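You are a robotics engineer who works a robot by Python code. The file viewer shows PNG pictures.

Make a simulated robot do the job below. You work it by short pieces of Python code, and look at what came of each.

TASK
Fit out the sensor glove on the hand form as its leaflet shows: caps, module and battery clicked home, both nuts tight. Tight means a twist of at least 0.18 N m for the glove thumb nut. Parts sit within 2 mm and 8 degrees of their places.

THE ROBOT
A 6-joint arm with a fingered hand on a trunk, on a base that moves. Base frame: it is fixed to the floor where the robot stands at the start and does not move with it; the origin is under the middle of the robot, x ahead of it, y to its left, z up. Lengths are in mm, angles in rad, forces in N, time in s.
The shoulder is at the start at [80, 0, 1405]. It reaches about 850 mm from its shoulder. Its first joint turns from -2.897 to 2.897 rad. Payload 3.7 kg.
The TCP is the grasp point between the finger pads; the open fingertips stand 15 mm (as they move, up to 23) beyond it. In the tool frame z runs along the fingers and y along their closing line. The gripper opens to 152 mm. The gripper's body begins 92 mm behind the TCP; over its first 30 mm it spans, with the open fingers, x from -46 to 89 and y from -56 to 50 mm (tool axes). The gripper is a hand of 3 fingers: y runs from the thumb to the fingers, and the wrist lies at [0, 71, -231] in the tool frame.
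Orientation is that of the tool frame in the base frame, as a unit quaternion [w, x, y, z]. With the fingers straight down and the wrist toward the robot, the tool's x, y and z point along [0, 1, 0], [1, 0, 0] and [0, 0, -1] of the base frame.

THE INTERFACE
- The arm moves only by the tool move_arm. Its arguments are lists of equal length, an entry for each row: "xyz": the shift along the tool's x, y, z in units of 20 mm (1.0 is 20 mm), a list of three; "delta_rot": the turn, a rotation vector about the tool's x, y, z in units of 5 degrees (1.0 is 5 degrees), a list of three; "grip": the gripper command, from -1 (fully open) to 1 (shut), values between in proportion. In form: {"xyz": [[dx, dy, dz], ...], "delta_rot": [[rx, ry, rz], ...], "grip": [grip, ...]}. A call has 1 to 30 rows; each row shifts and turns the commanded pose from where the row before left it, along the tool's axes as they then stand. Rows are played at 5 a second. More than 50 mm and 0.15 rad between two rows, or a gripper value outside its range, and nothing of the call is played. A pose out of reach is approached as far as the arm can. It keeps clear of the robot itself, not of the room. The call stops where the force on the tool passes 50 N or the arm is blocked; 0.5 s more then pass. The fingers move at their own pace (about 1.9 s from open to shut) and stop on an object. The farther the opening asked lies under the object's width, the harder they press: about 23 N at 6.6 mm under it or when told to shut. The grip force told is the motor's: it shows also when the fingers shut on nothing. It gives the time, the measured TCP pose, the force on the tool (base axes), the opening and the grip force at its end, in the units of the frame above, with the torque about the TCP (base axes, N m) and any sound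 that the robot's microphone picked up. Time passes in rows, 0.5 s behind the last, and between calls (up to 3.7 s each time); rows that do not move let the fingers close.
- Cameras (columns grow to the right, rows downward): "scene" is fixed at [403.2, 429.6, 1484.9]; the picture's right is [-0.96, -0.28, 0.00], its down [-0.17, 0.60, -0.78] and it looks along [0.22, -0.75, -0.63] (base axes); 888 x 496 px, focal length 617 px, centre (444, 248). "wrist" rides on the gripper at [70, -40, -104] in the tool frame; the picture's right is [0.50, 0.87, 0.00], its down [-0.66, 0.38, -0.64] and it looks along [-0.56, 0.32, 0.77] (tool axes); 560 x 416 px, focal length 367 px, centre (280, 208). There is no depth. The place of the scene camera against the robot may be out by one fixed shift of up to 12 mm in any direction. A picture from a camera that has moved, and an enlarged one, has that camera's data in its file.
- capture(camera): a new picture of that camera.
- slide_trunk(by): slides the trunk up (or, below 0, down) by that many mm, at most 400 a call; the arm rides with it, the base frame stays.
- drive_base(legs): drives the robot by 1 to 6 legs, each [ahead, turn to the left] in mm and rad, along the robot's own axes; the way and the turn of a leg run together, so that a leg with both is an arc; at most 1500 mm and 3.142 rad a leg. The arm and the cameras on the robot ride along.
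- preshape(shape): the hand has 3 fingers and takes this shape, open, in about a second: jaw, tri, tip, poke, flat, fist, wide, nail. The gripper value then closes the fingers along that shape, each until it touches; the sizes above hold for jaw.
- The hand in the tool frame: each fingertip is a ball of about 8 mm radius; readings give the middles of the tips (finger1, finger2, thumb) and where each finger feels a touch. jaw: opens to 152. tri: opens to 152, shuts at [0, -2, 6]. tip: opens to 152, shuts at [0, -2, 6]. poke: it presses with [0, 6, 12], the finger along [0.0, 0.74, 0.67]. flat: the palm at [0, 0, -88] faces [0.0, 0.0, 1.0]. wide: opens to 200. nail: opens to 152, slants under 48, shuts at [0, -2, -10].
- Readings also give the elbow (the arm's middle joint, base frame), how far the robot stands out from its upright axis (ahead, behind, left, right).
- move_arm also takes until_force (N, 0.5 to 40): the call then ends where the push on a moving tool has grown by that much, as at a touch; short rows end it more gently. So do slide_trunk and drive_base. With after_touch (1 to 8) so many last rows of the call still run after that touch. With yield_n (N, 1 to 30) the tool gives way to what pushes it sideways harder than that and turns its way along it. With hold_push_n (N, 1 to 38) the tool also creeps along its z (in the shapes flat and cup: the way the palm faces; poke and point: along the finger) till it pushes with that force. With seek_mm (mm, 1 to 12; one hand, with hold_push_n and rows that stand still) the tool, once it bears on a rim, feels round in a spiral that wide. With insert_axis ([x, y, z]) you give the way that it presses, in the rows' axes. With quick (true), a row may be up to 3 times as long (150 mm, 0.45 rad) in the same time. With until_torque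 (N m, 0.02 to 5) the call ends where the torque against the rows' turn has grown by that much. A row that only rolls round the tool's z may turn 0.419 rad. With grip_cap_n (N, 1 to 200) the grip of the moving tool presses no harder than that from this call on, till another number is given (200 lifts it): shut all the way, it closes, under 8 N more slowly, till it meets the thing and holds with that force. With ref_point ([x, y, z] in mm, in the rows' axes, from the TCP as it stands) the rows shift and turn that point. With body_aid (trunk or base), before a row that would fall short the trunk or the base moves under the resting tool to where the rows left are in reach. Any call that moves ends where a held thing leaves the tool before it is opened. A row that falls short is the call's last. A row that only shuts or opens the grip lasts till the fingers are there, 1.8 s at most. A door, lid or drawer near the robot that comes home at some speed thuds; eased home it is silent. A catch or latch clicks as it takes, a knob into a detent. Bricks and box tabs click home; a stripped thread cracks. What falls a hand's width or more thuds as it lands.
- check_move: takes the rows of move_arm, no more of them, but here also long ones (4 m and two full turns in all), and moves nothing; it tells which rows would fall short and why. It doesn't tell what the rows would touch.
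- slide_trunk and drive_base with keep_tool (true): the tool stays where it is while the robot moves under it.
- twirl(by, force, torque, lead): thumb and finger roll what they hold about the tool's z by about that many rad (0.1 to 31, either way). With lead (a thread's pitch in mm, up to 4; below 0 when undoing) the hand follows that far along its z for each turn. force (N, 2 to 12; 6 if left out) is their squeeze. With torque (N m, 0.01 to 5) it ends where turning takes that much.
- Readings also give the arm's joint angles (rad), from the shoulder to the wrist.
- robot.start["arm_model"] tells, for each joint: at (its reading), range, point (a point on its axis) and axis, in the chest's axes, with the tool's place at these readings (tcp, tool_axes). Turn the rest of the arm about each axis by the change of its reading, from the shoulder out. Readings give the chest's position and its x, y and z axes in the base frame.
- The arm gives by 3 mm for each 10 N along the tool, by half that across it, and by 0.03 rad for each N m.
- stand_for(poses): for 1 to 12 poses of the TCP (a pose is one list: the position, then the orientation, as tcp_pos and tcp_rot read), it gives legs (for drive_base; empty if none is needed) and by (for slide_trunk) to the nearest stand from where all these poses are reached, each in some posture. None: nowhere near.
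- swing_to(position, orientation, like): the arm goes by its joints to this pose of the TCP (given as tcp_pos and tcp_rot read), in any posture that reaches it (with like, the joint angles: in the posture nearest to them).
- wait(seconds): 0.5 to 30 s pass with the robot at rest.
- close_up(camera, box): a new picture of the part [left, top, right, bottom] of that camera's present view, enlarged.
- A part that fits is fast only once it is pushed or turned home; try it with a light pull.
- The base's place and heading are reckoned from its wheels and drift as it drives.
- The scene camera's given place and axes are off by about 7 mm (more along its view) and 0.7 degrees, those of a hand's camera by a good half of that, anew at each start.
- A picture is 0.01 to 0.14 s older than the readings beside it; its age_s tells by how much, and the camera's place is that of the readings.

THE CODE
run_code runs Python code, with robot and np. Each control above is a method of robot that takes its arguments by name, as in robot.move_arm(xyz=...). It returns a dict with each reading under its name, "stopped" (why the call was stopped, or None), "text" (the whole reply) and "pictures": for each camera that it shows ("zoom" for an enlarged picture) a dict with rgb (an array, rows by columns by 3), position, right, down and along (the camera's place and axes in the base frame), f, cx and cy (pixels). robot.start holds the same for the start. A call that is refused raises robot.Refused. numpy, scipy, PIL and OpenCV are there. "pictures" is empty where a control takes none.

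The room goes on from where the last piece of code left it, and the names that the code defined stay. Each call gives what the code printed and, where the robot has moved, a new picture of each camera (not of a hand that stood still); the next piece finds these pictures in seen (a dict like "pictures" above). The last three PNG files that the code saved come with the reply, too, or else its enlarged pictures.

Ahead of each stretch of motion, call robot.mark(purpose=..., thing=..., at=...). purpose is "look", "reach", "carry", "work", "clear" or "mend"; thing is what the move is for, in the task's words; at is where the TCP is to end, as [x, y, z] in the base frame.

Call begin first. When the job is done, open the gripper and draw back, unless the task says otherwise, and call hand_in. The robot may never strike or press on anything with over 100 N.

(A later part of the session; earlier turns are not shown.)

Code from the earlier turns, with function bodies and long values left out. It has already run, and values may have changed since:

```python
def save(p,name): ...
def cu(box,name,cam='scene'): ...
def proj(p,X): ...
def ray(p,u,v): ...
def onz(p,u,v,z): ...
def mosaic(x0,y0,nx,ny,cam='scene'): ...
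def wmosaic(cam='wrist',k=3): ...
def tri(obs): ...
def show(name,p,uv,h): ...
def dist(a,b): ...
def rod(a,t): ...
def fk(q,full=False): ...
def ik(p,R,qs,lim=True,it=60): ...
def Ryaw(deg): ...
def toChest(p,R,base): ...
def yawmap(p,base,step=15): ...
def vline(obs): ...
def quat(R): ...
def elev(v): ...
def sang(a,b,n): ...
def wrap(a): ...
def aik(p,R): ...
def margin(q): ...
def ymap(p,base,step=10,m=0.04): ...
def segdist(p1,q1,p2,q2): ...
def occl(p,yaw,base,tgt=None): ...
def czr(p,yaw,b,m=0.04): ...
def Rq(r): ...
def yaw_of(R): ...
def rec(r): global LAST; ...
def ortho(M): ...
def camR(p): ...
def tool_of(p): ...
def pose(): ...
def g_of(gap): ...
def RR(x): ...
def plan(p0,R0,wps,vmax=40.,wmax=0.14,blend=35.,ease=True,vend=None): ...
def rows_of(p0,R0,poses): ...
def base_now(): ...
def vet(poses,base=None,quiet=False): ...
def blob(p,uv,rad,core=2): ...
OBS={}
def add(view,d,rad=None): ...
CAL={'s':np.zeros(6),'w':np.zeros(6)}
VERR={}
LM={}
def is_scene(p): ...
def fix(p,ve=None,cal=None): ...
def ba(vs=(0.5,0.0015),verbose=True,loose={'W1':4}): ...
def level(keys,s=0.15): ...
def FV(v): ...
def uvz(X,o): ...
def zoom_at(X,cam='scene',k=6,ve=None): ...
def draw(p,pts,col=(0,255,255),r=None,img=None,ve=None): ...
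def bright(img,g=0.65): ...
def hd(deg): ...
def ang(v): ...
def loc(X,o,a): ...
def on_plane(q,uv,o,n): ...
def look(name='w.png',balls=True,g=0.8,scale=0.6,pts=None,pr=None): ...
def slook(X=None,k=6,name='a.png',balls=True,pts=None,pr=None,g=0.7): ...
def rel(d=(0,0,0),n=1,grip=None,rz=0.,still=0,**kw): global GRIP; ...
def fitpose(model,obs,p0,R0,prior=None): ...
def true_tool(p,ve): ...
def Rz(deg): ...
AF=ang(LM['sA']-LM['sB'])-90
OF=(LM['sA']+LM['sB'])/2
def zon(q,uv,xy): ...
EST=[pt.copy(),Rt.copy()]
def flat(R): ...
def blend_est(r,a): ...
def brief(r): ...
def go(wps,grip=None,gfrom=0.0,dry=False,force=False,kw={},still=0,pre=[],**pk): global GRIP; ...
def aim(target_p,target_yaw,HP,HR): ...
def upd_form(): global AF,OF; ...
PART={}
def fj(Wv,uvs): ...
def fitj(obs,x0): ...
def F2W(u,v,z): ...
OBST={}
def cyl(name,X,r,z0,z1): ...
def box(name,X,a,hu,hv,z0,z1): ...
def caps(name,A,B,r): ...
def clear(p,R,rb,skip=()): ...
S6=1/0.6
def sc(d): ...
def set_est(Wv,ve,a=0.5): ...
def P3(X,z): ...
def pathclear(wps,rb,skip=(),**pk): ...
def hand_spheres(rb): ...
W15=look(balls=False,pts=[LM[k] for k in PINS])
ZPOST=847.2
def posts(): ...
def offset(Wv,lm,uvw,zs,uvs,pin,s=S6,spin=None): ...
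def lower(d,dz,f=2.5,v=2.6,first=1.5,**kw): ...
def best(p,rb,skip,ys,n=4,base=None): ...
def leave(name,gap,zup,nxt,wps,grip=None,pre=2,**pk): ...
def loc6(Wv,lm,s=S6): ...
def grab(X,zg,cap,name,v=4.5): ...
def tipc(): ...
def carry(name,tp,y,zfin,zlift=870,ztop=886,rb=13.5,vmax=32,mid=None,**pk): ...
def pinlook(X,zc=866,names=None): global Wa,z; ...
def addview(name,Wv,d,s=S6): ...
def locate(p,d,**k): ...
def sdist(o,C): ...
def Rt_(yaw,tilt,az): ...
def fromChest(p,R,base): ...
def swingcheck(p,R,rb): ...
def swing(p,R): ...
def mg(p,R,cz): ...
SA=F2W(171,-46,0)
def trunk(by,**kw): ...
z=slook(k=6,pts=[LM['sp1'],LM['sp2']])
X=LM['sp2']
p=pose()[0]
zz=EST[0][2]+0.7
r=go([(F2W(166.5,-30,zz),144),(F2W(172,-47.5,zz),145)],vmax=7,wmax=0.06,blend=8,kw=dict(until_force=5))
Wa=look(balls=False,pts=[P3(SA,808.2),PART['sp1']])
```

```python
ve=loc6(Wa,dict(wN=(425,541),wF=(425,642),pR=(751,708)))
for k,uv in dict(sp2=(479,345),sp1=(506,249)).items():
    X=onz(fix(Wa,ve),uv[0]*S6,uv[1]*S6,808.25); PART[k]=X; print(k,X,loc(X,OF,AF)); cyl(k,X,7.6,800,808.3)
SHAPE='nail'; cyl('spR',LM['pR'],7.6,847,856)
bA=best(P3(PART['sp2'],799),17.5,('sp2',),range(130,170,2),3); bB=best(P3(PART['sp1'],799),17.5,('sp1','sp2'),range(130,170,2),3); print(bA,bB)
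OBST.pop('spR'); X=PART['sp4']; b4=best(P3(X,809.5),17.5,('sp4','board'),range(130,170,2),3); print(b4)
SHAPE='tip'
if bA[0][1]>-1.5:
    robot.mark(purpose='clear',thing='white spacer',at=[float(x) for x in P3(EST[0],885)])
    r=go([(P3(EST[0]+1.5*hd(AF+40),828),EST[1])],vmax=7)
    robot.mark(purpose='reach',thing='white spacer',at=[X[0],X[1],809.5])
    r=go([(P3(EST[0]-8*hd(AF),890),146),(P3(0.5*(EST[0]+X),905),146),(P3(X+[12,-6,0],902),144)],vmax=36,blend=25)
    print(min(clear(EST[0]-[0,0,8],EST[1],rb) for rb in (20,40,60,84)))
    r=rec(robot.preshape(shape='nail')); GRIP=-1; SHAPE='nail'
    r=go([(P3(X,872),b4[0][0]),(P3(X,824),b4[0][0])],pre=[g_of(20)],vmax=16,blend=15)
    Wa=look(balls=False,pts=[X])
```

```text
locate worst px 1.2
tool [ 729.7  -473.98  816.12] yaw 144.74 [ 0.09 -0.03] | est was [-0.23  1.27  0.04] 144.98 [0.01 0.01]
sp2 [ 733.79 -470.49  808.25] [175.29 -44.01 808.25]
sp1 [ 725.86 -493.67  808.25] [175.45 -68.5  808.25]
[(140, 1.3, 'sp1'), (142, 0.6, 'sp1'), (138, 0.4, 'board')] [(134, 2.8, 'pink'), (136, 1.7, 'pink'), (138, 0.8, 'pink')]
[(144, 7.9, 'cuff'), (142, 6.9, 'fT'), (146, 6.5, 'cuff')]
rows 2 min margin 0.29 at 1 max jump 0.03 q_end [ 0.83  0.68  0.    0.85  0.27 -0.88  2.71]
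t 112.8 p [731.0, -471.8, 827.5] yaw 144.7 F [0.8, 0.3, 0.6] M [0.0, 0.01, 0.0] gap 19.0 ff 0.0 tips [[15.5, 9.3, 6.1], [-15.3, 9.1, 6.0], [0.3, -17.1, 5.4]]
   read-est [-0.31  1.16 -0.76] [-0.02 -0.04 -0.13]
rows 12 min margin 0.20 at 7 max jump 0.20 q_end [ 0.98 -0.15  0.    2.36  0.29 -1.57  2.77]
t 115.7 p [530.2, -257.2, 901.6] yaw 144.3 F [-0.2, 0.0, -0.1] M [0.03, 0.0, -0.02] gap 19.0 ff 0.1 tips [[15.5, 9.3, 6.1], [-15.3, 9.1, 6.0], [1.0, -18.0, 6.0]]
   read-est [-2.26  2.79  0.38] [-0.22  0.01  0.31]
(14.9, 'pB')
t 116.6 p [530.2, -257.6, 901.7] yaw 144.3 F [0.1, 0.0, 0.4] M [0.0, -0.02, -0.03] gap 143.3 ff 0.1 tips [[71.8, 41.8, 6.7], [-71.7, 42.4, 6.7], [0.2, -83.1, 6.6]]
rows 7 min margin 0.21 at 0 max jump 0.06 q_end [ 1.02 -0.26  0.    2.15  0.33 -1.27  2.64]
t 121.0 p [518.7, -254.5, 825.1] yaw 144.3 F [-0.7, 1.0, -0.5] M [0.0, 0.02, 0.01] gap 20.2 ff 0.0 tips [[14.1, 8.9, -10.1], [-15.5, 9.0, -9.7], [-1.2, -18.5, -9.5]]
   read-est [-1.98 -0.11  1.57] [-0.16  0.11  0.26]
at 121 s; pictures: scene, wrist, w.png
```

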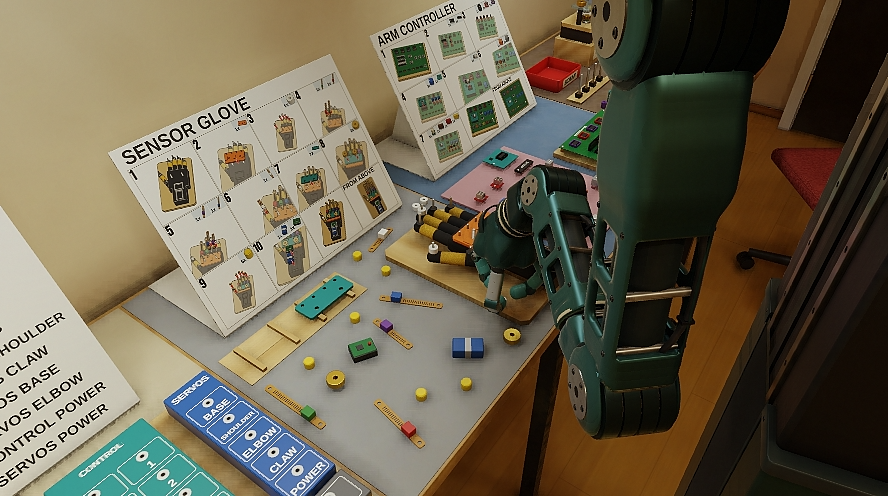

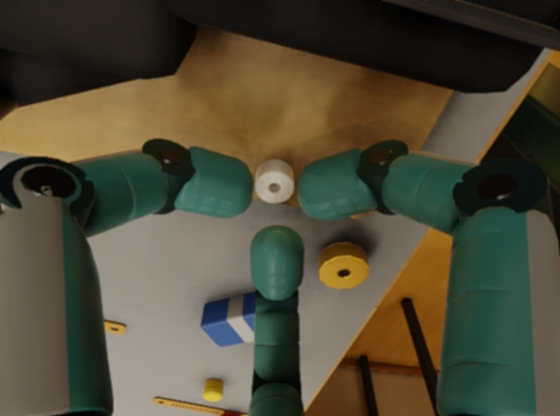

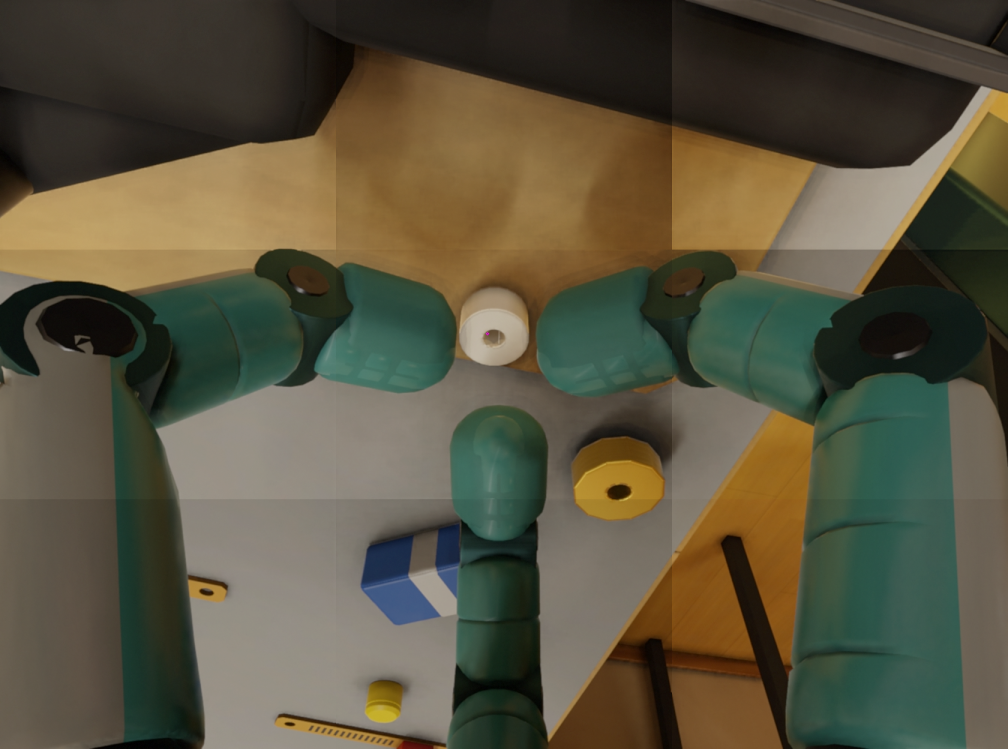

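```python
def lowgrab(X,zt,cap,name,R=None,below=2.0):
    robot.mark(purpose='reach',thing=name,at=[float(X[0]),float(X[1]),zt])
    R=flat(EST[1]) if R is None else R
    p0,R0=EST; h=p0[2]-zt
    zs=list(np.linspace(p0[2],zt+2.8,max(2,int(np.ceil((h-2.8)/4.5))+1))[1:])+list(np.arange(zt+1.4,zt-below-0.01,-1.2))
    poses=[(P3(X,zz),R) for zz in zs]; xyz,rot=rows_of(p0,R0,poses)
    r=rec(robot.move_arm(xyz=xyz,delta_rot=rot,grip=[GRIP]*len(xyz),until_force=1.6))
    zm=(r['tcp_pos'][2]+pose()[0][2])/2; EST[0],EST[1]=P3(X,0.5*(zm+zt)),R.copy()
    if zm>zt+3: print('stopped high',zm); EST[0][2]=zm; return False
    r=rel(grip=1,still=1,grip_cap_n=cap); return r['finger_gap']>4
ve=loc6(Wa,dict(n2=(618,492),uF=(206,591),rF=(290,723)))
X=onz(fix(Wa,ve),493*S6,337*S6,819.2); print(X-PART['sp4'])
if lowgrab(X,809,5,'white spacer'):
    OBST.pop('sp4'); X=LM['pR']; y=186; HP=np.r_[tipc(),-10.3]; print(HP)
    r=carry('white spacer',P3(X,878.2)-Ryaw(y)@HP,y,848,zlift=876,ztop=892)
    pinlook(X)
```

```text
locate worst px 0.7
tool [ 519.75 -254.06  824.73] yaw 144.25 [ 0.08 -0.09] | est was [ 0.33 -0.09 -0.1 ] 144.10 [-0.04 -0.06]
[-0.52 -0.12  0.  ]
t 122.6 p [520.2, -255.5, 808.2] yaw 144.3 F [-0.2, -0.6, 1.5] M [-0.03, -0.02, -0.03] gap 20.2 ff 0.2 tips [[14.1, 8.9, -10.1], [-15.5, 9.0, -9.7], [-1.2, -18.5, -9.5]]
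   > touch: [-, -, [-0.3, -18.2, -1.7]]
t 123.5 p [520.3, -255.2, 807.8] yaw 144.3 F [-1.2, -0.5, 0.5] M [-0.02, -0.01, 0.02] gap 12.5 ff 5.1 tips [[11.7, 7.5, -10.3], [-12.1, 6.3, -11.8], [0.2, -13.3, -10.9]]
   > mean force: [0.31, -0.01, 1.67]
   > touch: [[6.7, 3.8, -10.0], [-6.2, 4.8, -10.9], [0.5, -7.1, -10.5]]
[  0.13   0.32 -10.3 ]
path (-1.7, 'board', 0)
at 123 s; pictures: scene, wrist, w.png, a.png
```

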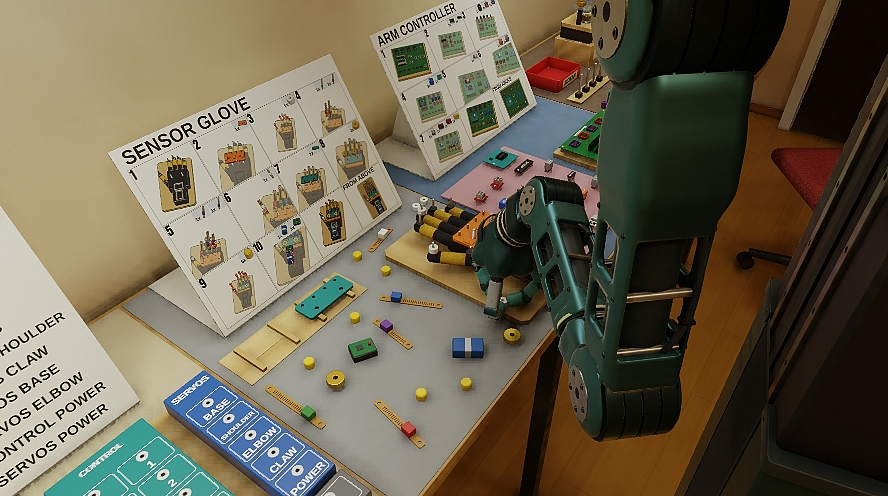

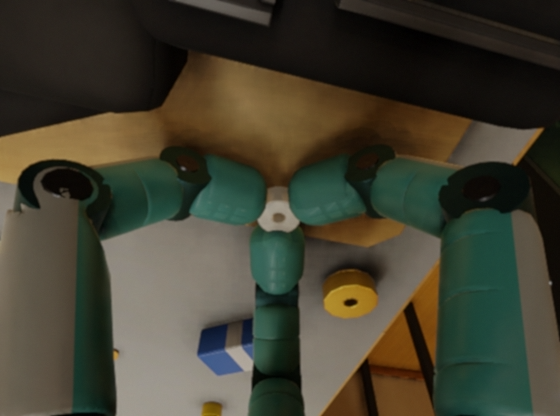

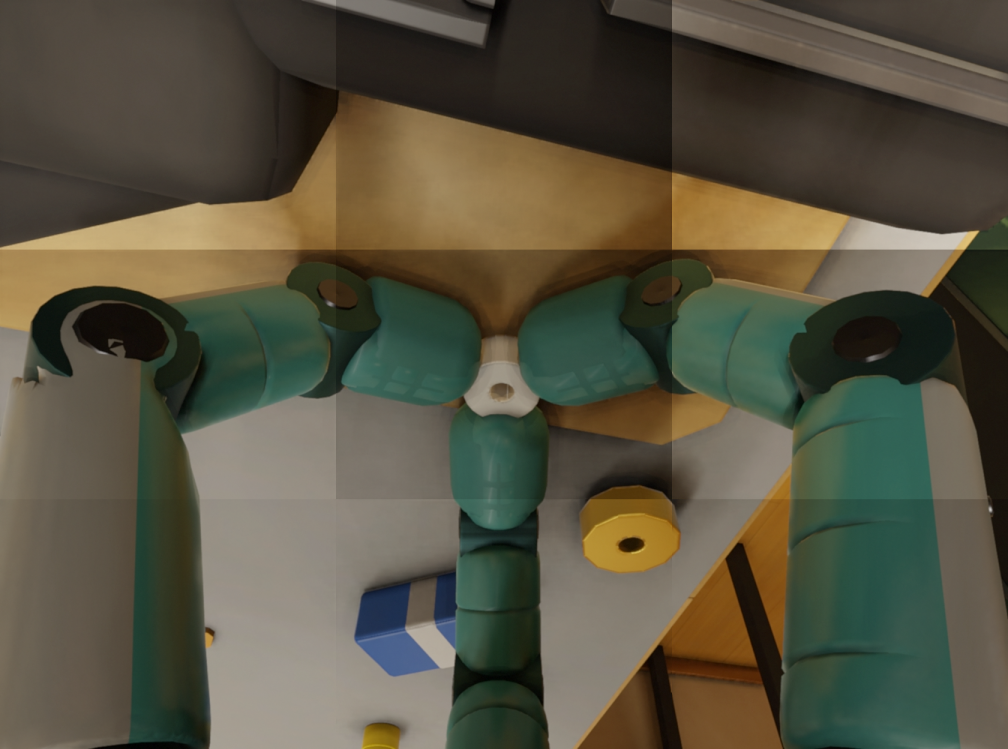

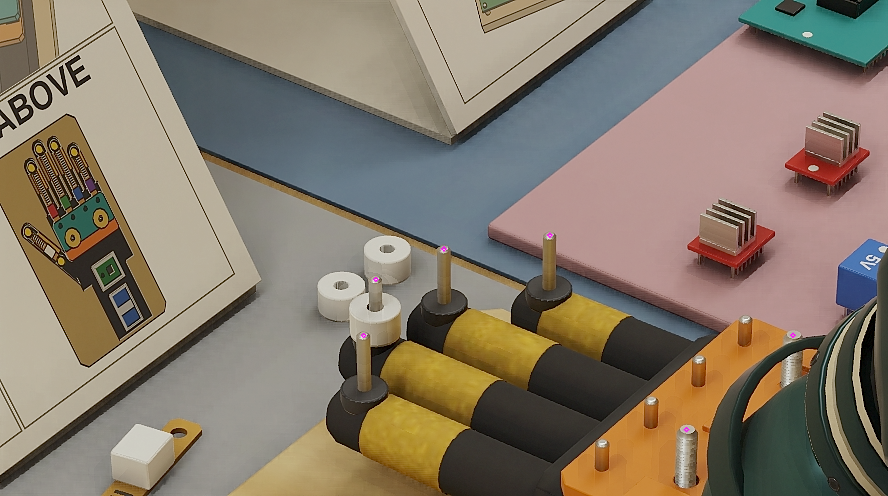

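```python
addview('S1',z,dict(q1=(602,443),q2=(651,400),q3=(698,359),q4=(745,320),pR=(443,249),pL=(549,236),pM=(376,280),pI=(363,336),sA=(686,430),sB=(793,335)),s=1)
def pathclear(wps,rb,skip=(),**pk):
    P=plan(EST[0],EST[1],wps,**{**pk,'vmax':4,'wmax':0.014,'ease':False})
    return min((clear(p,R,rb,skip)+(i,) for i,(p,R) in enumerate(P) if i>=1))
r=carry('white spacer',P3(X,878.2)-Ryaw(y)@HP,y,848,zlift=876,ztop=892)
pinlook(X)
```

```text
path (2.3, 'board', 1)
rows 12 min margin 0.28 at 2 max jump 0.18 q_end [ 0.92  0.53  0.    1.29  0.63 -1.5   2.06]
t 126.4 p [684.0, -419.6, 868.1] yaw -174.0 F [0.0, -0.2, 0.2] M [0.01, 0.0, 0.02] gap 11.9 ff 5.6 tips [[11.8, 6.6, -10.3], [-12.1, 6.3, -11.8], [0.2, -13.3, -10.9]]
   > touch: [[5.6, 4.2, -9.9], [-6.4, 4.6, -10.0], [0.0, -7.0, -11.0]]
   read-est [ 0.99 -0.48 -0.08] [-0.16  0.19  0.03]
at 126 s; pictures: scene, wrist, w.png, a.png
```

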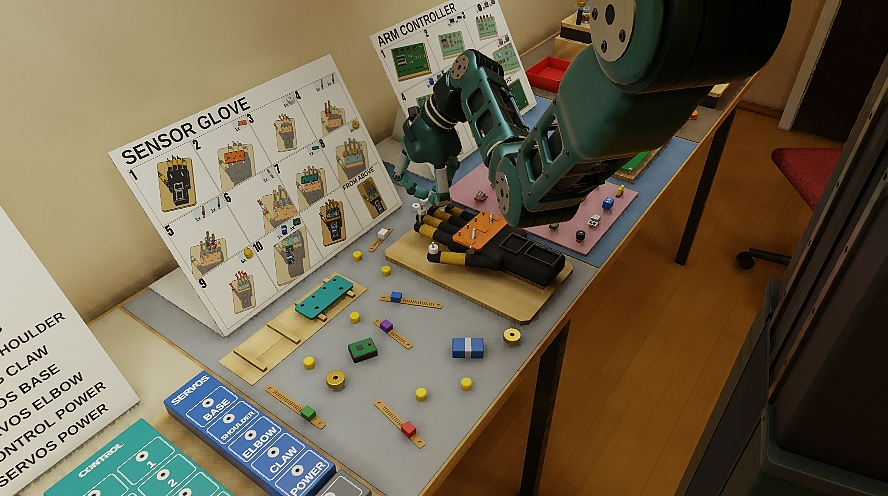

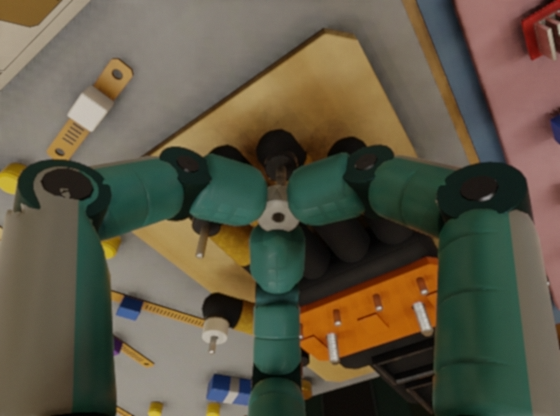

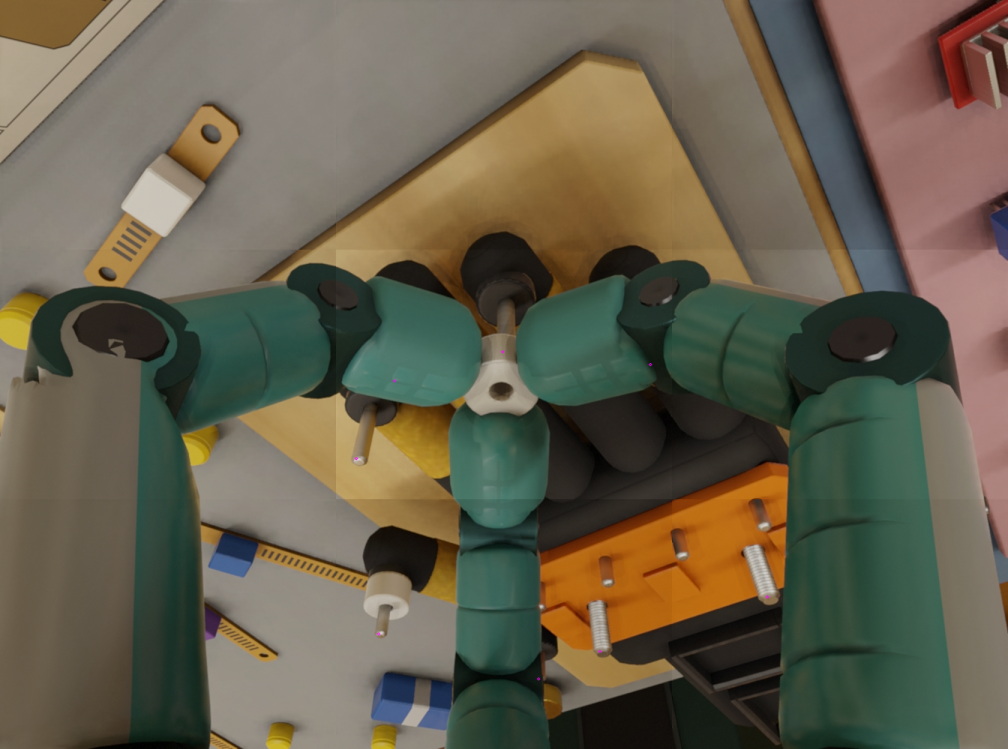

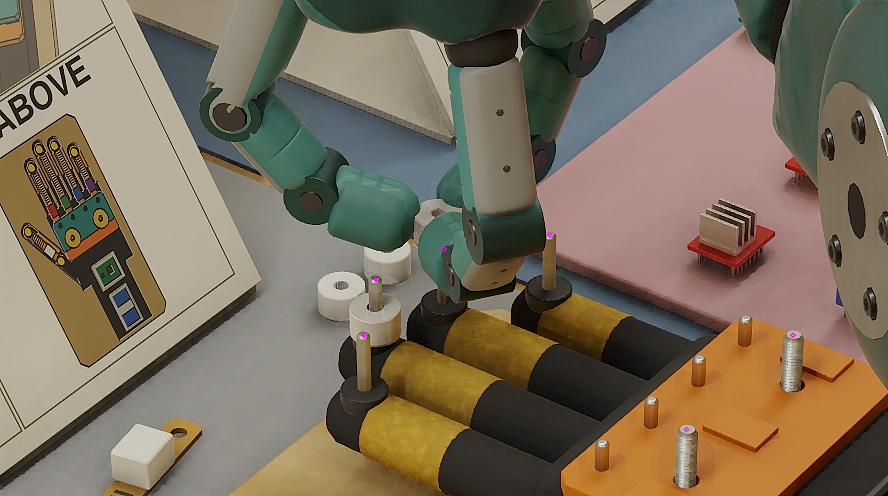

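```python
lm=dict(wN=(211,133),wF=(108,273),pI=(359,460),pT=(382,633),sA=(603,652),sB=(769,599))
addview('W23',Wa,dict(lm,q2=(608,582),q3=(681,555),q4=(763,526)))
addview('W15',W15,dict(pB=(706,109),bN=(562,450),uN=(672,495),t4=(416,570),t3=(448,597),l2=(274,570),l3=(412,671),bc2=(344,535),q1=(432,97)))
add('W20',sc(dict(q2=(980,305),q3=(990,202))))
ba(verbose=False); upd_form(); posts(); print(CAL['w'][:3],VERR['W23'][:3],[loc(LM[k],OF,AF) for k in ('q1','q2','q3','q4','sA','pR')])
Xh=offset(Wa,dict(lm,bRp=(506,299)),(501,390),z,(438,213.5),LM['pR'],spin=('pL',(549,236)))
d=LM['pR']-Xh
if np.linalg.norm(d[:2])<2.8:
    r=lower(d,Xh[2]-(ZPOST+8.7+1.0),first=0.8)
    z=slook(balls=False,X=P3(LM['pR'],862))
```

```text
[ 1.01 -0.88 -6.1 ] [0.51 0.08 0.72] [array([ 21.48,  36.01, 864.34]), array([ 26.76,  25.05, 872.75]), array([ 27.01,   4.  , 872.88]), array([ 21.09, -35.25, 864.97]), array([ -0.  ,  26.85, 873.22]), array([111.06, -12.13, 865.45])]
locate worst px 4.7
tool [ 685.21 -418.92  868.3 ] yaw -174.09 [-0.16 -0.24] | est was [-1.26 -0.08 -0.44] -173.99 [-0.08 -0.06]
scene shift [-1.37  0.14]
part [ 684.08 -418.67  878.48] miss 0.16 in tool [ -0.33   1.13 -10.18] to pin [-1.05 -0.79]
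rows 9 min margin 0.51 at 0 max jump 0.01 q_end [ 0.92  0.52  0.    1.22  0.63 -1.44  2.01]
t 128.6 p [680.9, -419.7, 848.5] yaw -174.0 F [1.4, 1.5, -1.2] M [-0.02, 0.03, 0.01] gap 12.0 ff 4.7 tips [[10.5, 5.9, -9.8], [-12.1, 6.3, -11.8], [0.1, -14.2, -10.0]]
   > touch: [[5.2, 4.2, -11.9], [-6.2, 5.0, -11.5], [-0.1, -6.7, -10.9]]
   > stopped in row 9: the force on the tool changed by as much as was asked; the commanded pose now lies on the row's line, as far along as the tool got
   read-est [-2.11 -0.26  0.  ] [0.   0.12 0.1 ]
at 129 s; pictures: scene, wrist, a.png
```

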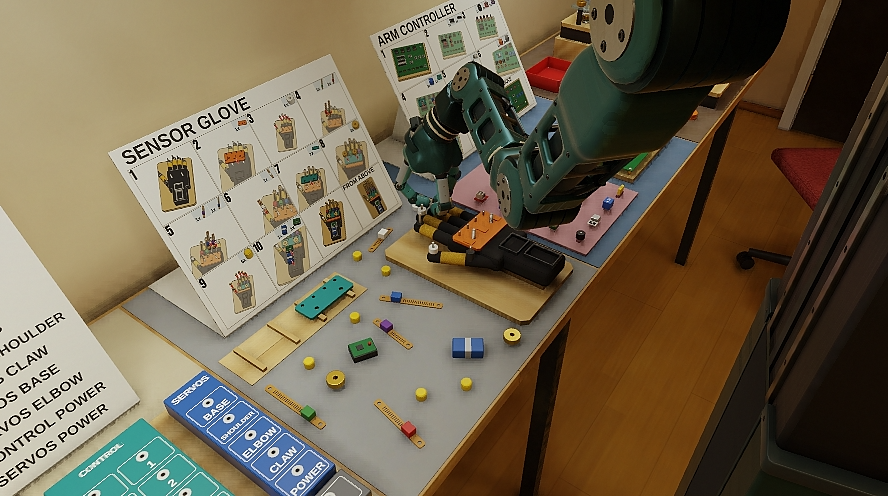

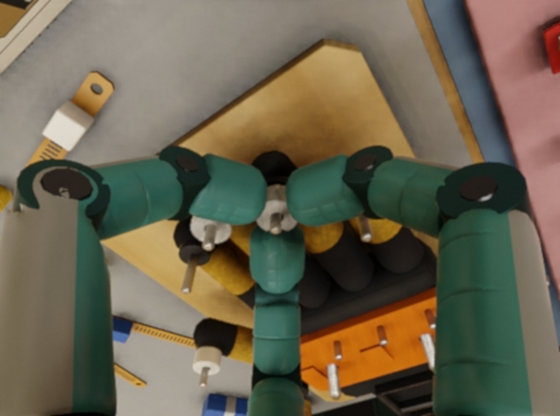

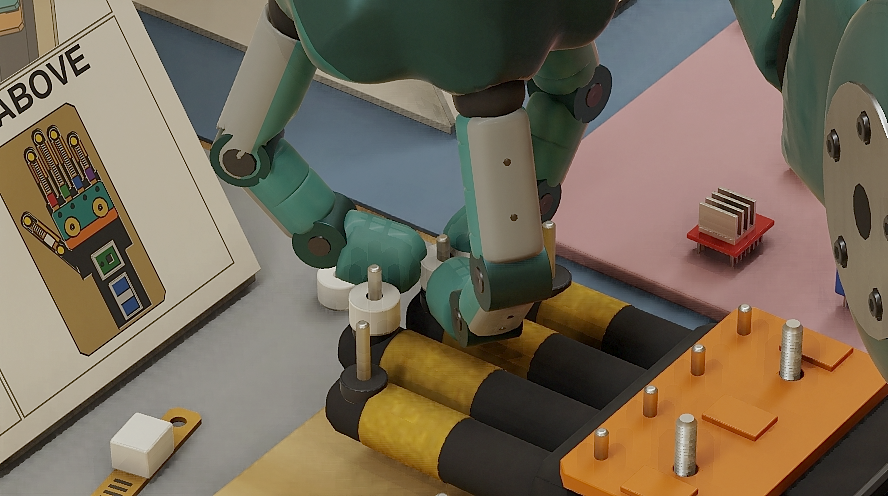

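```python
OBS[('W20','q1')]=OBS.pop(('W20','q2')); OBS[('W20','q2')]=OBS.pop(('W20','q3'))
ba(verbose=False); upd_form(); posts(); print(CAL['w'][:3],[loc(LM[k],OF,AF) for k in ('q1','q2','q3','q4','sA','pR')])
cyl('spR',LM['pR'],7.6,847,856)
X=PART['sp2']
wps=[(P3(X-10*hd(AF),876),150),(P3(X,850),140),(P3(X,815),140)]
print(pathclear([(P3(EST[0],876),EST[1])]+wps,18,skip=('sp2','spR','postpR','fpR','pR'),blend=10))
r=leave('white spacer',19,876,'white spacer',wps,pre=1,vmax=26,blend=10)
Wa=look(balls=False,pts=[X,PART['sp1']])
```

```text
[ 1.21 -0.71 -6.12] [array([ 21.2 ,  36.01, 864.63]), array([ 21.16,  12.29, 864.46]), array([ 21.45, -11.45, 864.52]), array([ 20.99, -35.47, 864.46]), array([ -0.  ,  26.88, 872.87]), array([110.79, -11.92, 865.72])]
(3.8, 'spM', 1)
t 129.9 p [680.6, -420.6, 849.0] yaw -174.0 F [0.4, -0.4, 0.7] M [-0.02, -0.04, 0.0] gap 18.4 ff 0.1 tips [[14.7, 8.3, -9.1], [-15.0, 8.9, -10.0], [0.0, -16.7, -10.0]]
   > mean force: [0.65, 0.38, 0.07]
rows 11 min margin 0.14 at 8 max jump 0.14 q_end [ 0.81  0.68  0.    0.81  0.2  -0.81  2.83]
t 132.4 p [730.5, -469.6, 815.6] yaw 140.2 F [-0.5, 0.5, 0.5] M [-0.02, 0.01, -0.02] gap 18.9 ff 0.0 tips [[14.8, 9.6, -9.8], [-15.0, 8.9, -10.0], [0.0, -16.7, -10.0]]
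   read-est [-2.55  0.27  0.49] [0.19 0.02 0.14]
at 132 s; pictures: scene, wrist, w.png
```

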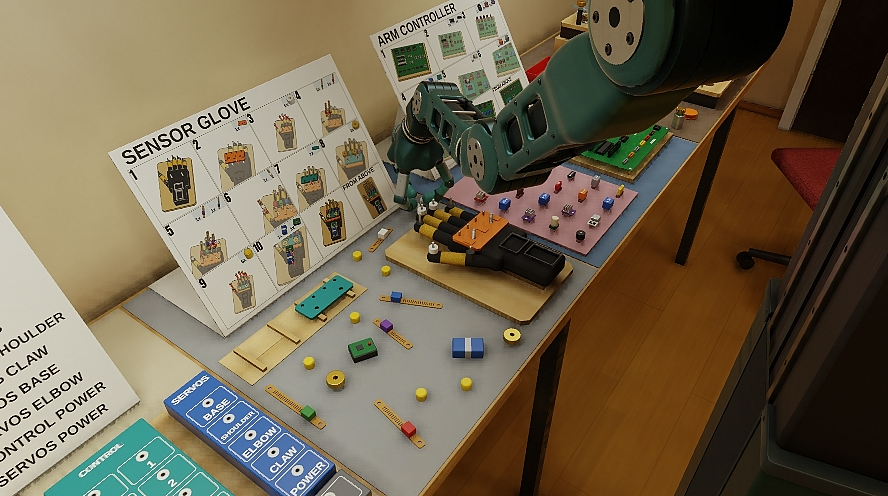

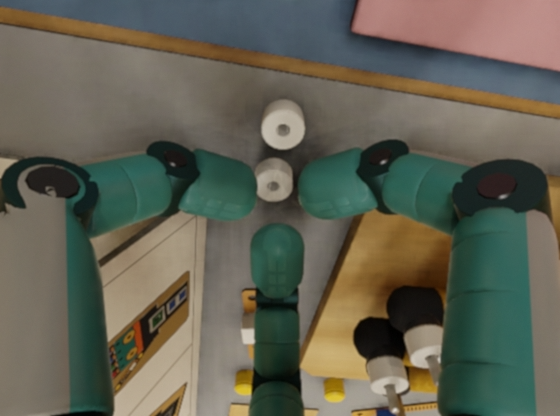

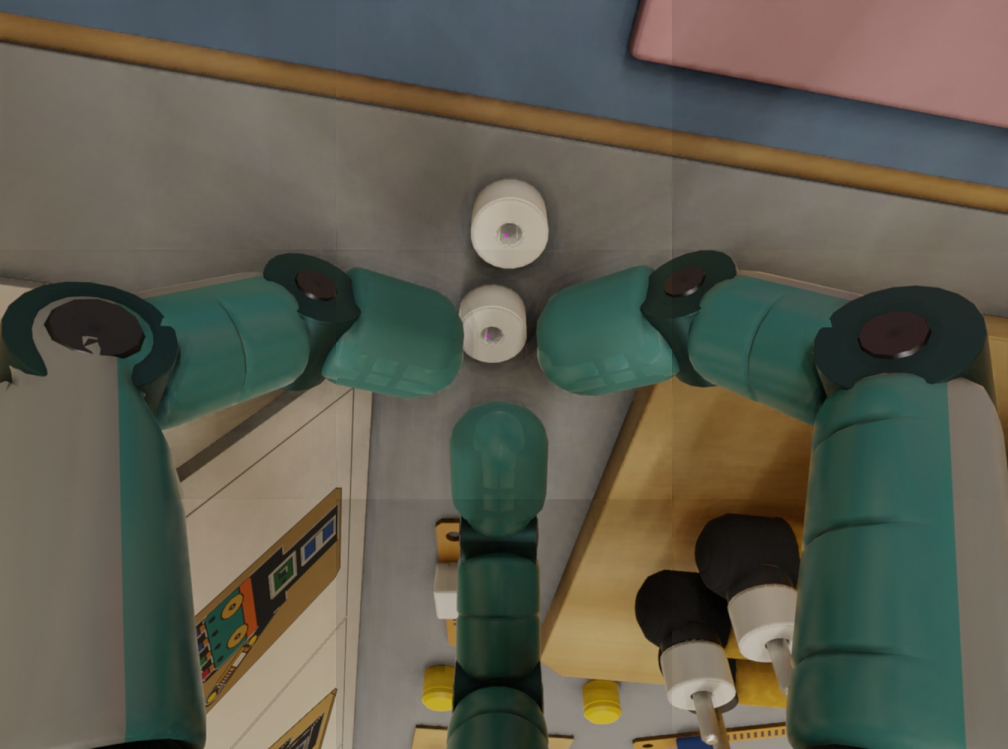

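```python
LM['A_']=PART['sp2'].copy(); LM['B_']=PART['sp1'].copy()
ve=loc6(Wa,dict(l0=(354,388),l1=(346,620),bc2=(415,729),bN=(649,745),A_=(492,335),B_=(509,234)))
X=onz(fix(Wa,ve),492*S6,335*S6,808.25); print(X-PART['sp2'])
if lowgrab(X,798.2,5,'white spacer'):
    OBST.pop('sp2'); X=LM['pI']; y=160; HP=np.r_[tipc(),-10.3]; print(HP)
    tp=P3(X,878.2)-Ryaw(y)@HP
    r=carry('white spacer',tp,y,848,zlift=866,mid=[(P3(0.6*EST[0]+0.4*tp,882),150)],vmax=26)
    pinlook(X)
```

```text
locate worst px 4.0
tool [ 732.66 -470.36  814.96] yaw 140.27 [-0.18  0.35] | est was [ 0.11 -0.01  0.24] 140.05 [-0.01  0.08]
[-0.29  0.1   0.  ]
t 134.1 p [731.8, -471.9, 798.3] yaw 140.2 F [-0.3, 1.0, 0.8] M [0.03, 0.01, -0.02] gap 19.0 ff 0.1 tips [[14.8, 9.6, -9.8], [-15.0, 8.9, -10.0], [0.0, -16.7, -10.0]]
   > touch: [[14.3, 9.4, -2.3], [-14.1, 9.3, -2.3], -]
t 135.1 p [732.0, -472.2, 798.1] yaw 140.2 F [0.3, 0.2, 0.5] M [0.0, 0.01, 0.02] gap 11.8 ff 5.2 tips [[12.5, 6.5, -9.8], [-11.5, 6.9, -9.9], [0.2, -13.3, -11.1]]
   > mean force: [-0.07, 0.32, 0.26]
   > touch: [[6.3, 3.4, -10.8], [-5.9, 3.2, -10.2], [1.2, -6.3, -10.6]]
[  0.39   0.3  -10.3 ]
path (2.0, 'sp1', 1)
rows 10 min margin 0.14 at 2 max jump 0.14 q_end [ 0.8   0.35  0.    1.6   0.36 -1.34  2.61]
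t 137.5 p [691.5, -373.2, 867.1] yaw 159.8 F [-0.1, -0.2, -0.2] M [0.0, 0.01, 0.0] gap 11.8 ff 5.2 tips [[12.5, 6.5, -9.8], [-11.5, 6.9, -9.9], [0.1, -13.9, -9.8]]
   > touch: [[6.4, 3.2, -9.2], [-5.7, 3.8, -9.9], [0.9, -6.8, -11.1]]
   read-est [-1.04 -2.04 -0.19] [-0.11 -0.22 -0.17]
at 138 s; pictures: scene, wrist, w.png, a.png
```

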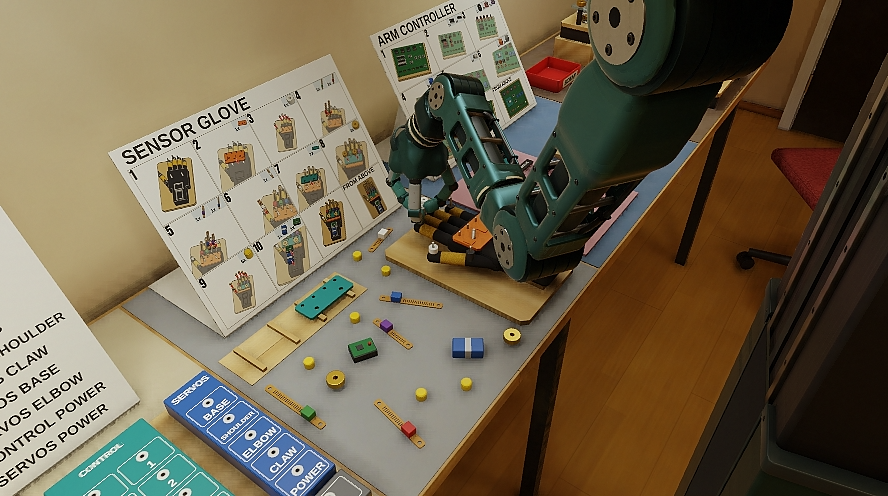

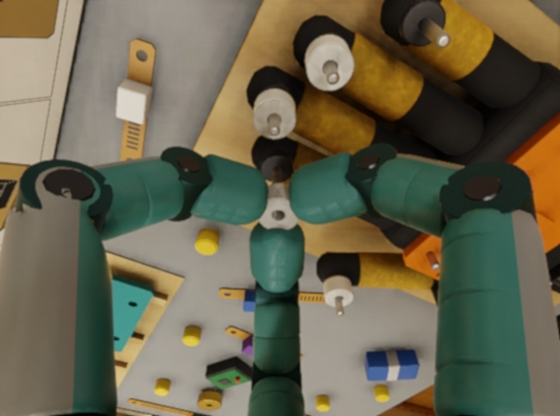

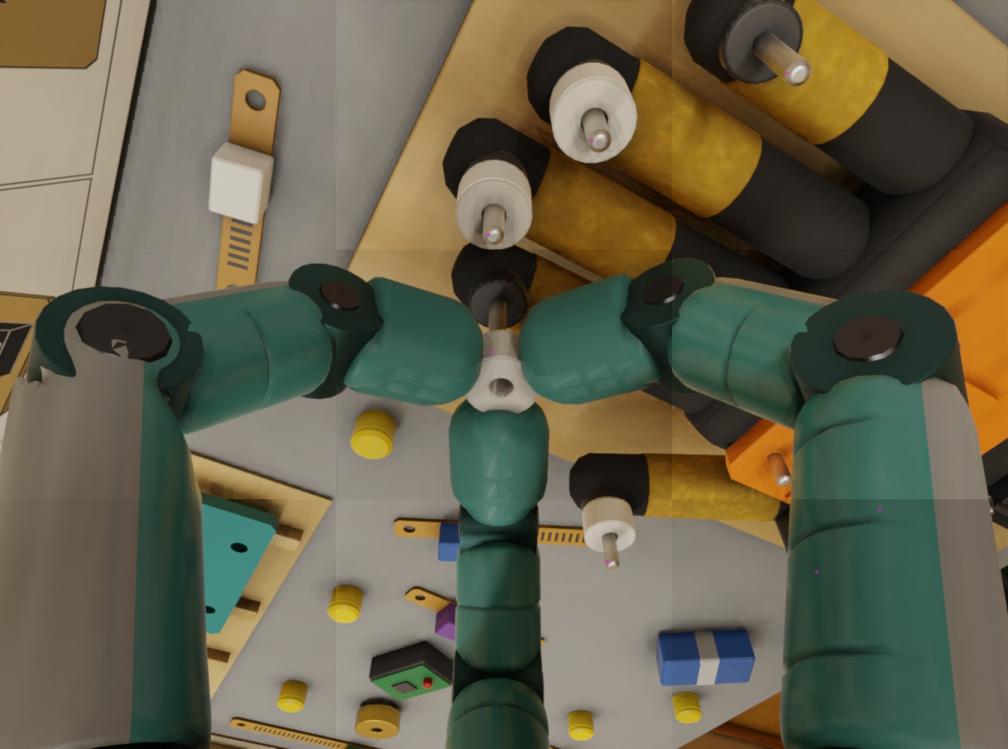

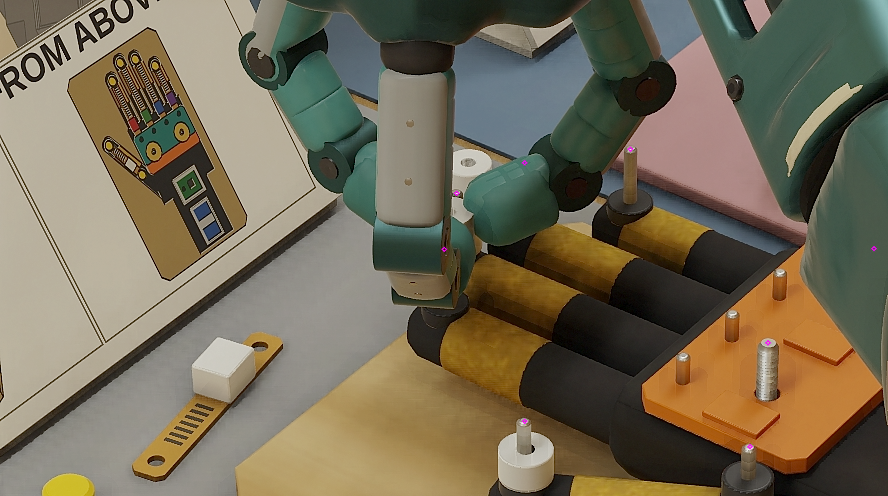

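```python
def offset1(Wv,lm,uvw,zt,pin,s=S6):
    ve=loc6(Wv,lm,s); pt,Rt=true_tool(Wv,ve)
    X=on_plane(fix(Wv,ve),np.array(uvw)*s,pt+zt*Rt[:,2],Rt[:,2]); print('part',X,'in tool',Rt.T@(X-pt),'to pin',(pin-X)[:2]); return X
lm=dict(pL=(797,73),pR=(599,141),pM=(494,235),pT=(613,564),wN=(255,99),l1=(91,175),q1=(784,480),tB=(239,547),bN=(409,528),uN=(420,597),n1=(377,730),bc1=(333,500))
addview('W24',Wa,lm); ba(verbose=False); upd_form(); posts(); print(CAL['w'][:3],VERR['W24'][:3])
Xh=offset1(Wa,lm,(502,387),-10.2,LM['pI'])
d=LM['pI']-Xh
if np.linalg.norm(d[:2])<2.8:
    r=lower(d,Xh[2]-(ZPOST+8.7+1.0),first=0.8)
```

```text
[ 1.13 -0.81 -6.11] [ 0.86  0.43 -0.78]
locate worst px 1.2
tool [ 692.4  -372.82  867.52] yaw 159.84 [ 0.31 -0.14] | est was [-0.25  0.81  0.31] 159.93 [ 0.09 -0.04]
part [ 691.13 -372.91  877.71] in tool [  0.53   1.1  -10.2 ] to pin [0.95 1.29]
rows 9 min margin 0.40 at 0 max jump 0.01 q_end [ 0.8   0.33  0.    1.53  0.37 -1.26  2.58]
t 139.8 p [692.5, -370.1, 848.9] yaw 159.8 F [0.6, -0.8, 0.2] M [0.02, -0.02, -0.02] gap 11.2 ff 4.8 tips [[12.5, 6.5, -9.8], [-11.5, 6.9, -9.9], [-0.5, -13.0, -10.2]]
   > touch: [[7.0, 3.1, -9.9], [-6.4, 4.5, -9.7], [0.8, -6.6, -10.5]]
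   read-est [-1.07  0.86  1.54] [ 0.03  0.06 -0.11]
at 140 s; pictures: scene, wrist
```

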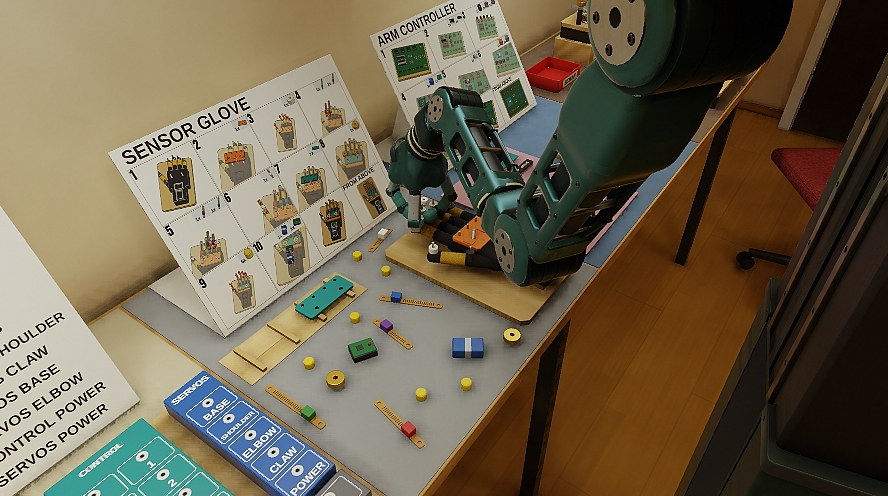

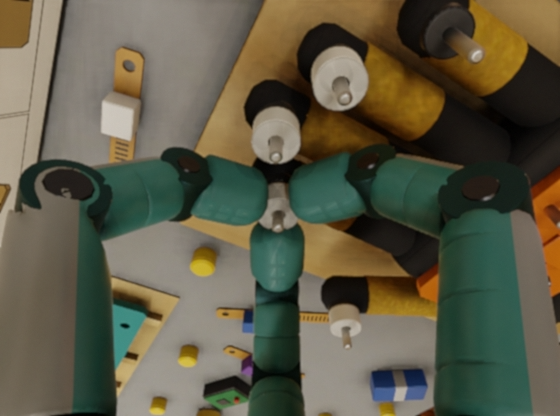

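```python
cyl('spI',LM['pI'],7.6,847,856)
X=PART['sp1']
wps=[(P3(0.3*EST[0]+0.7*X,879),146),(P3(X,850),138),(P3(X,815),135)]
print(pathclear([(P3(EST[0],878),EST[1])]+wps,18,skip=('sp1','spI','postpI','fpI','pI'),blend=12))
r=leave('white spacer',19,878,'white spacer',wps,pre=1,vmax=30,blend=12)
Wa=look(balls=False,pts=[X])
```

```text
(7.6, 'spM', 1)
t 140.9 p [692.4, -369.9, 849.0] yaw 159.8 F [0.3, -0.8, -0.2] M [0.0, -0.02, 0.02] gap 17.6 ff 0.1 tips [[15.0, 9.3, -10.7], [-14.5, 8.7, -9.3], [-0.2, -17.7, -10.1]]
   > mean force: [0.21, -0.15, 0.17]
rows 9 min margin 0.10 at 8 max jump 0.21 q_end [ 0.84  0.76  0.    0.66  0.16 -0.73  2.9 ]
t 143.1 p [726.6, -494.4, 814.8] yaw 134.9 F [0.4, 0.3, -0.2] M [-0.02, -0.01, -0.01] gap 17.6 ff 0.1 tips [[15.0, 9.3, -10.7], [-14.5, 8.7, -9.3], [-0.2, -17.7, -10.1]]
   read-est [1.3  0.12 0.03] [0.2  0.18 0.01]
at 143 s; pictures: scene, wrist, w.png
```

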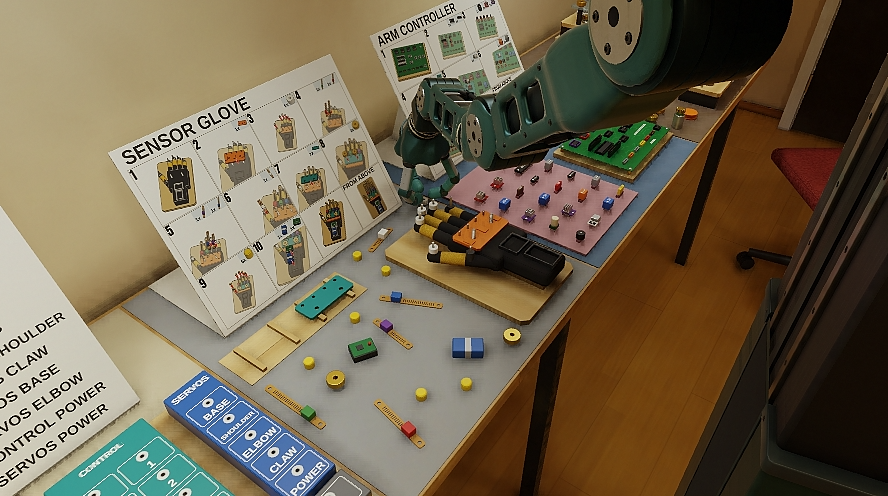

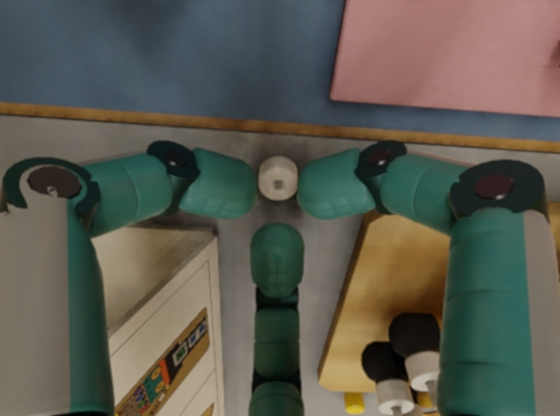

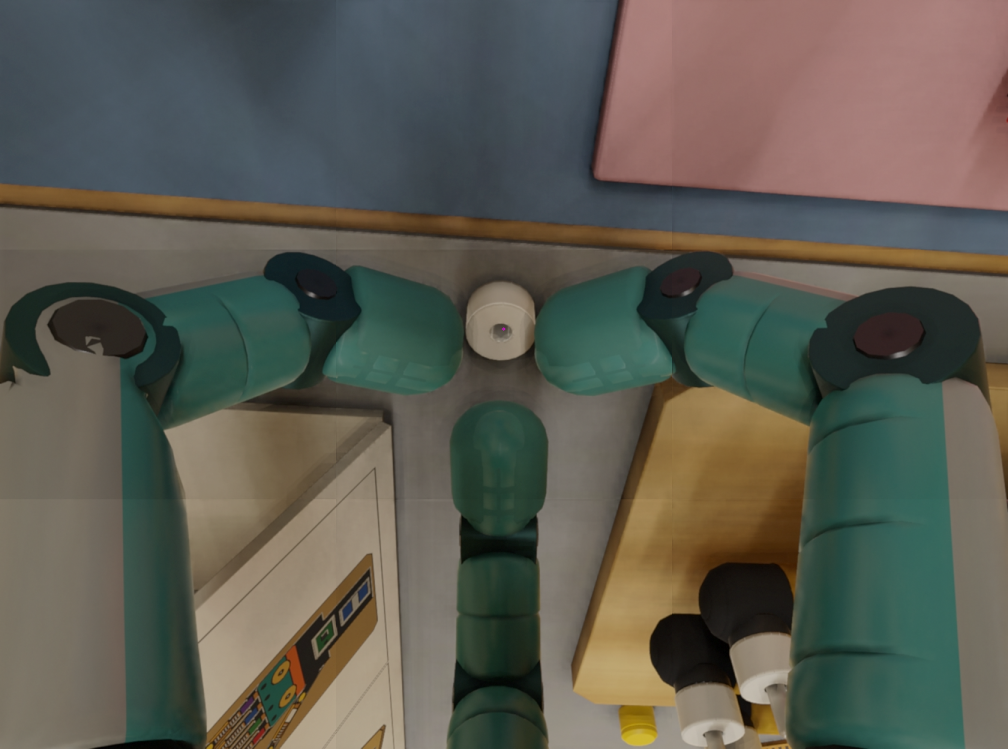

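```python
ve=loc6(Wa,dict(l0=(375,468),l1=(388,662),B_=(501,331)))
X=onz(fix(Wa,ve),501*S6,331*S6,808.25); print(X-PART['sp1'])
if lowgrab(X,798.2,5,'white spacer'):
    OBST.pop('sp1'); X=LM['pL']; y=146; HP=np.r_[tipc(),-10.3]; print(HP)
    tp=P3(X,878.2)-Ryaw(y)@HP
    r=carry('white spacer',tp,y,848,zlift=850,mid=[(P3(0.65*EST[0]+0.35*tp,881),142)],vmax=26)
    pinlook(X)
```

```text
locate worst px 1.3
tool [ 727.17 -492.39  814.2 ] yaw 135.07 [-0.2   0.41] | est was [-0.79 -1.23  0.81] 135.00 [-0.07  0.08]
[-0.08 -0.08  0.  ]
t 144.5 p [723.7, -494.7, 798.0] yaw 135.2 F [0.2, -0.4, 1.2] M [-0.01, 0.0, 0.0] gap 17.6 ff 0.2 tips [[15.0, 9.3, -10.7], [-14.5, 8.7, -9.3], [-0.2, -17.7, -10.1]]
t 145.4 p [722.6, -494.3, 797.5] yaw 135.2 F [0.2, 0.4, -0.1] M [-0.03, 0.01, 0.0] gap 11.1 ff 4.8 tips [[11.7, 5.6, -9.9], [-11.7, 7.7, -10.0], [-0.2, -12.7, -8.9]]
   > mean force: [0.0, 0.25, 0.71]
   > touch: [[6.3, 4.6, -9.5], [-7.9, 2.6, -9.6], [-1.3, -7.2, -10.2]]
[ -0.55   0.55 -10.3 ]
path (5.4, 'pL', 41)
rows 9 min margin 0.07 at 2 max jump 0.17 q_end [ 0.92  0.42  0.    1.48  0.29 -1.26  2.7 ]
t 147.6 p [655.3, -435.3, 867.3] yaw 145.9 F [-0.6, 1.0, -0.8] M [0.0, 0.01, -0.04] gap 10.9 ff 4.9 tips [[11.7, 5.6, -9.9], [-11.7, 7.7, -10.0], [-0.2, -12.7, -8.9]]
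   > touch: [[6.2, 3.9, -10.0], [-7.1, 3.0, -10.1], [-1.5, -7.0, -9.6]]
   read-est [ 0.2   0.13 -0.53] [-0.07  0.01 -0.07]
at 148 s; pictures: scene, wrist, w.png, a.png
```

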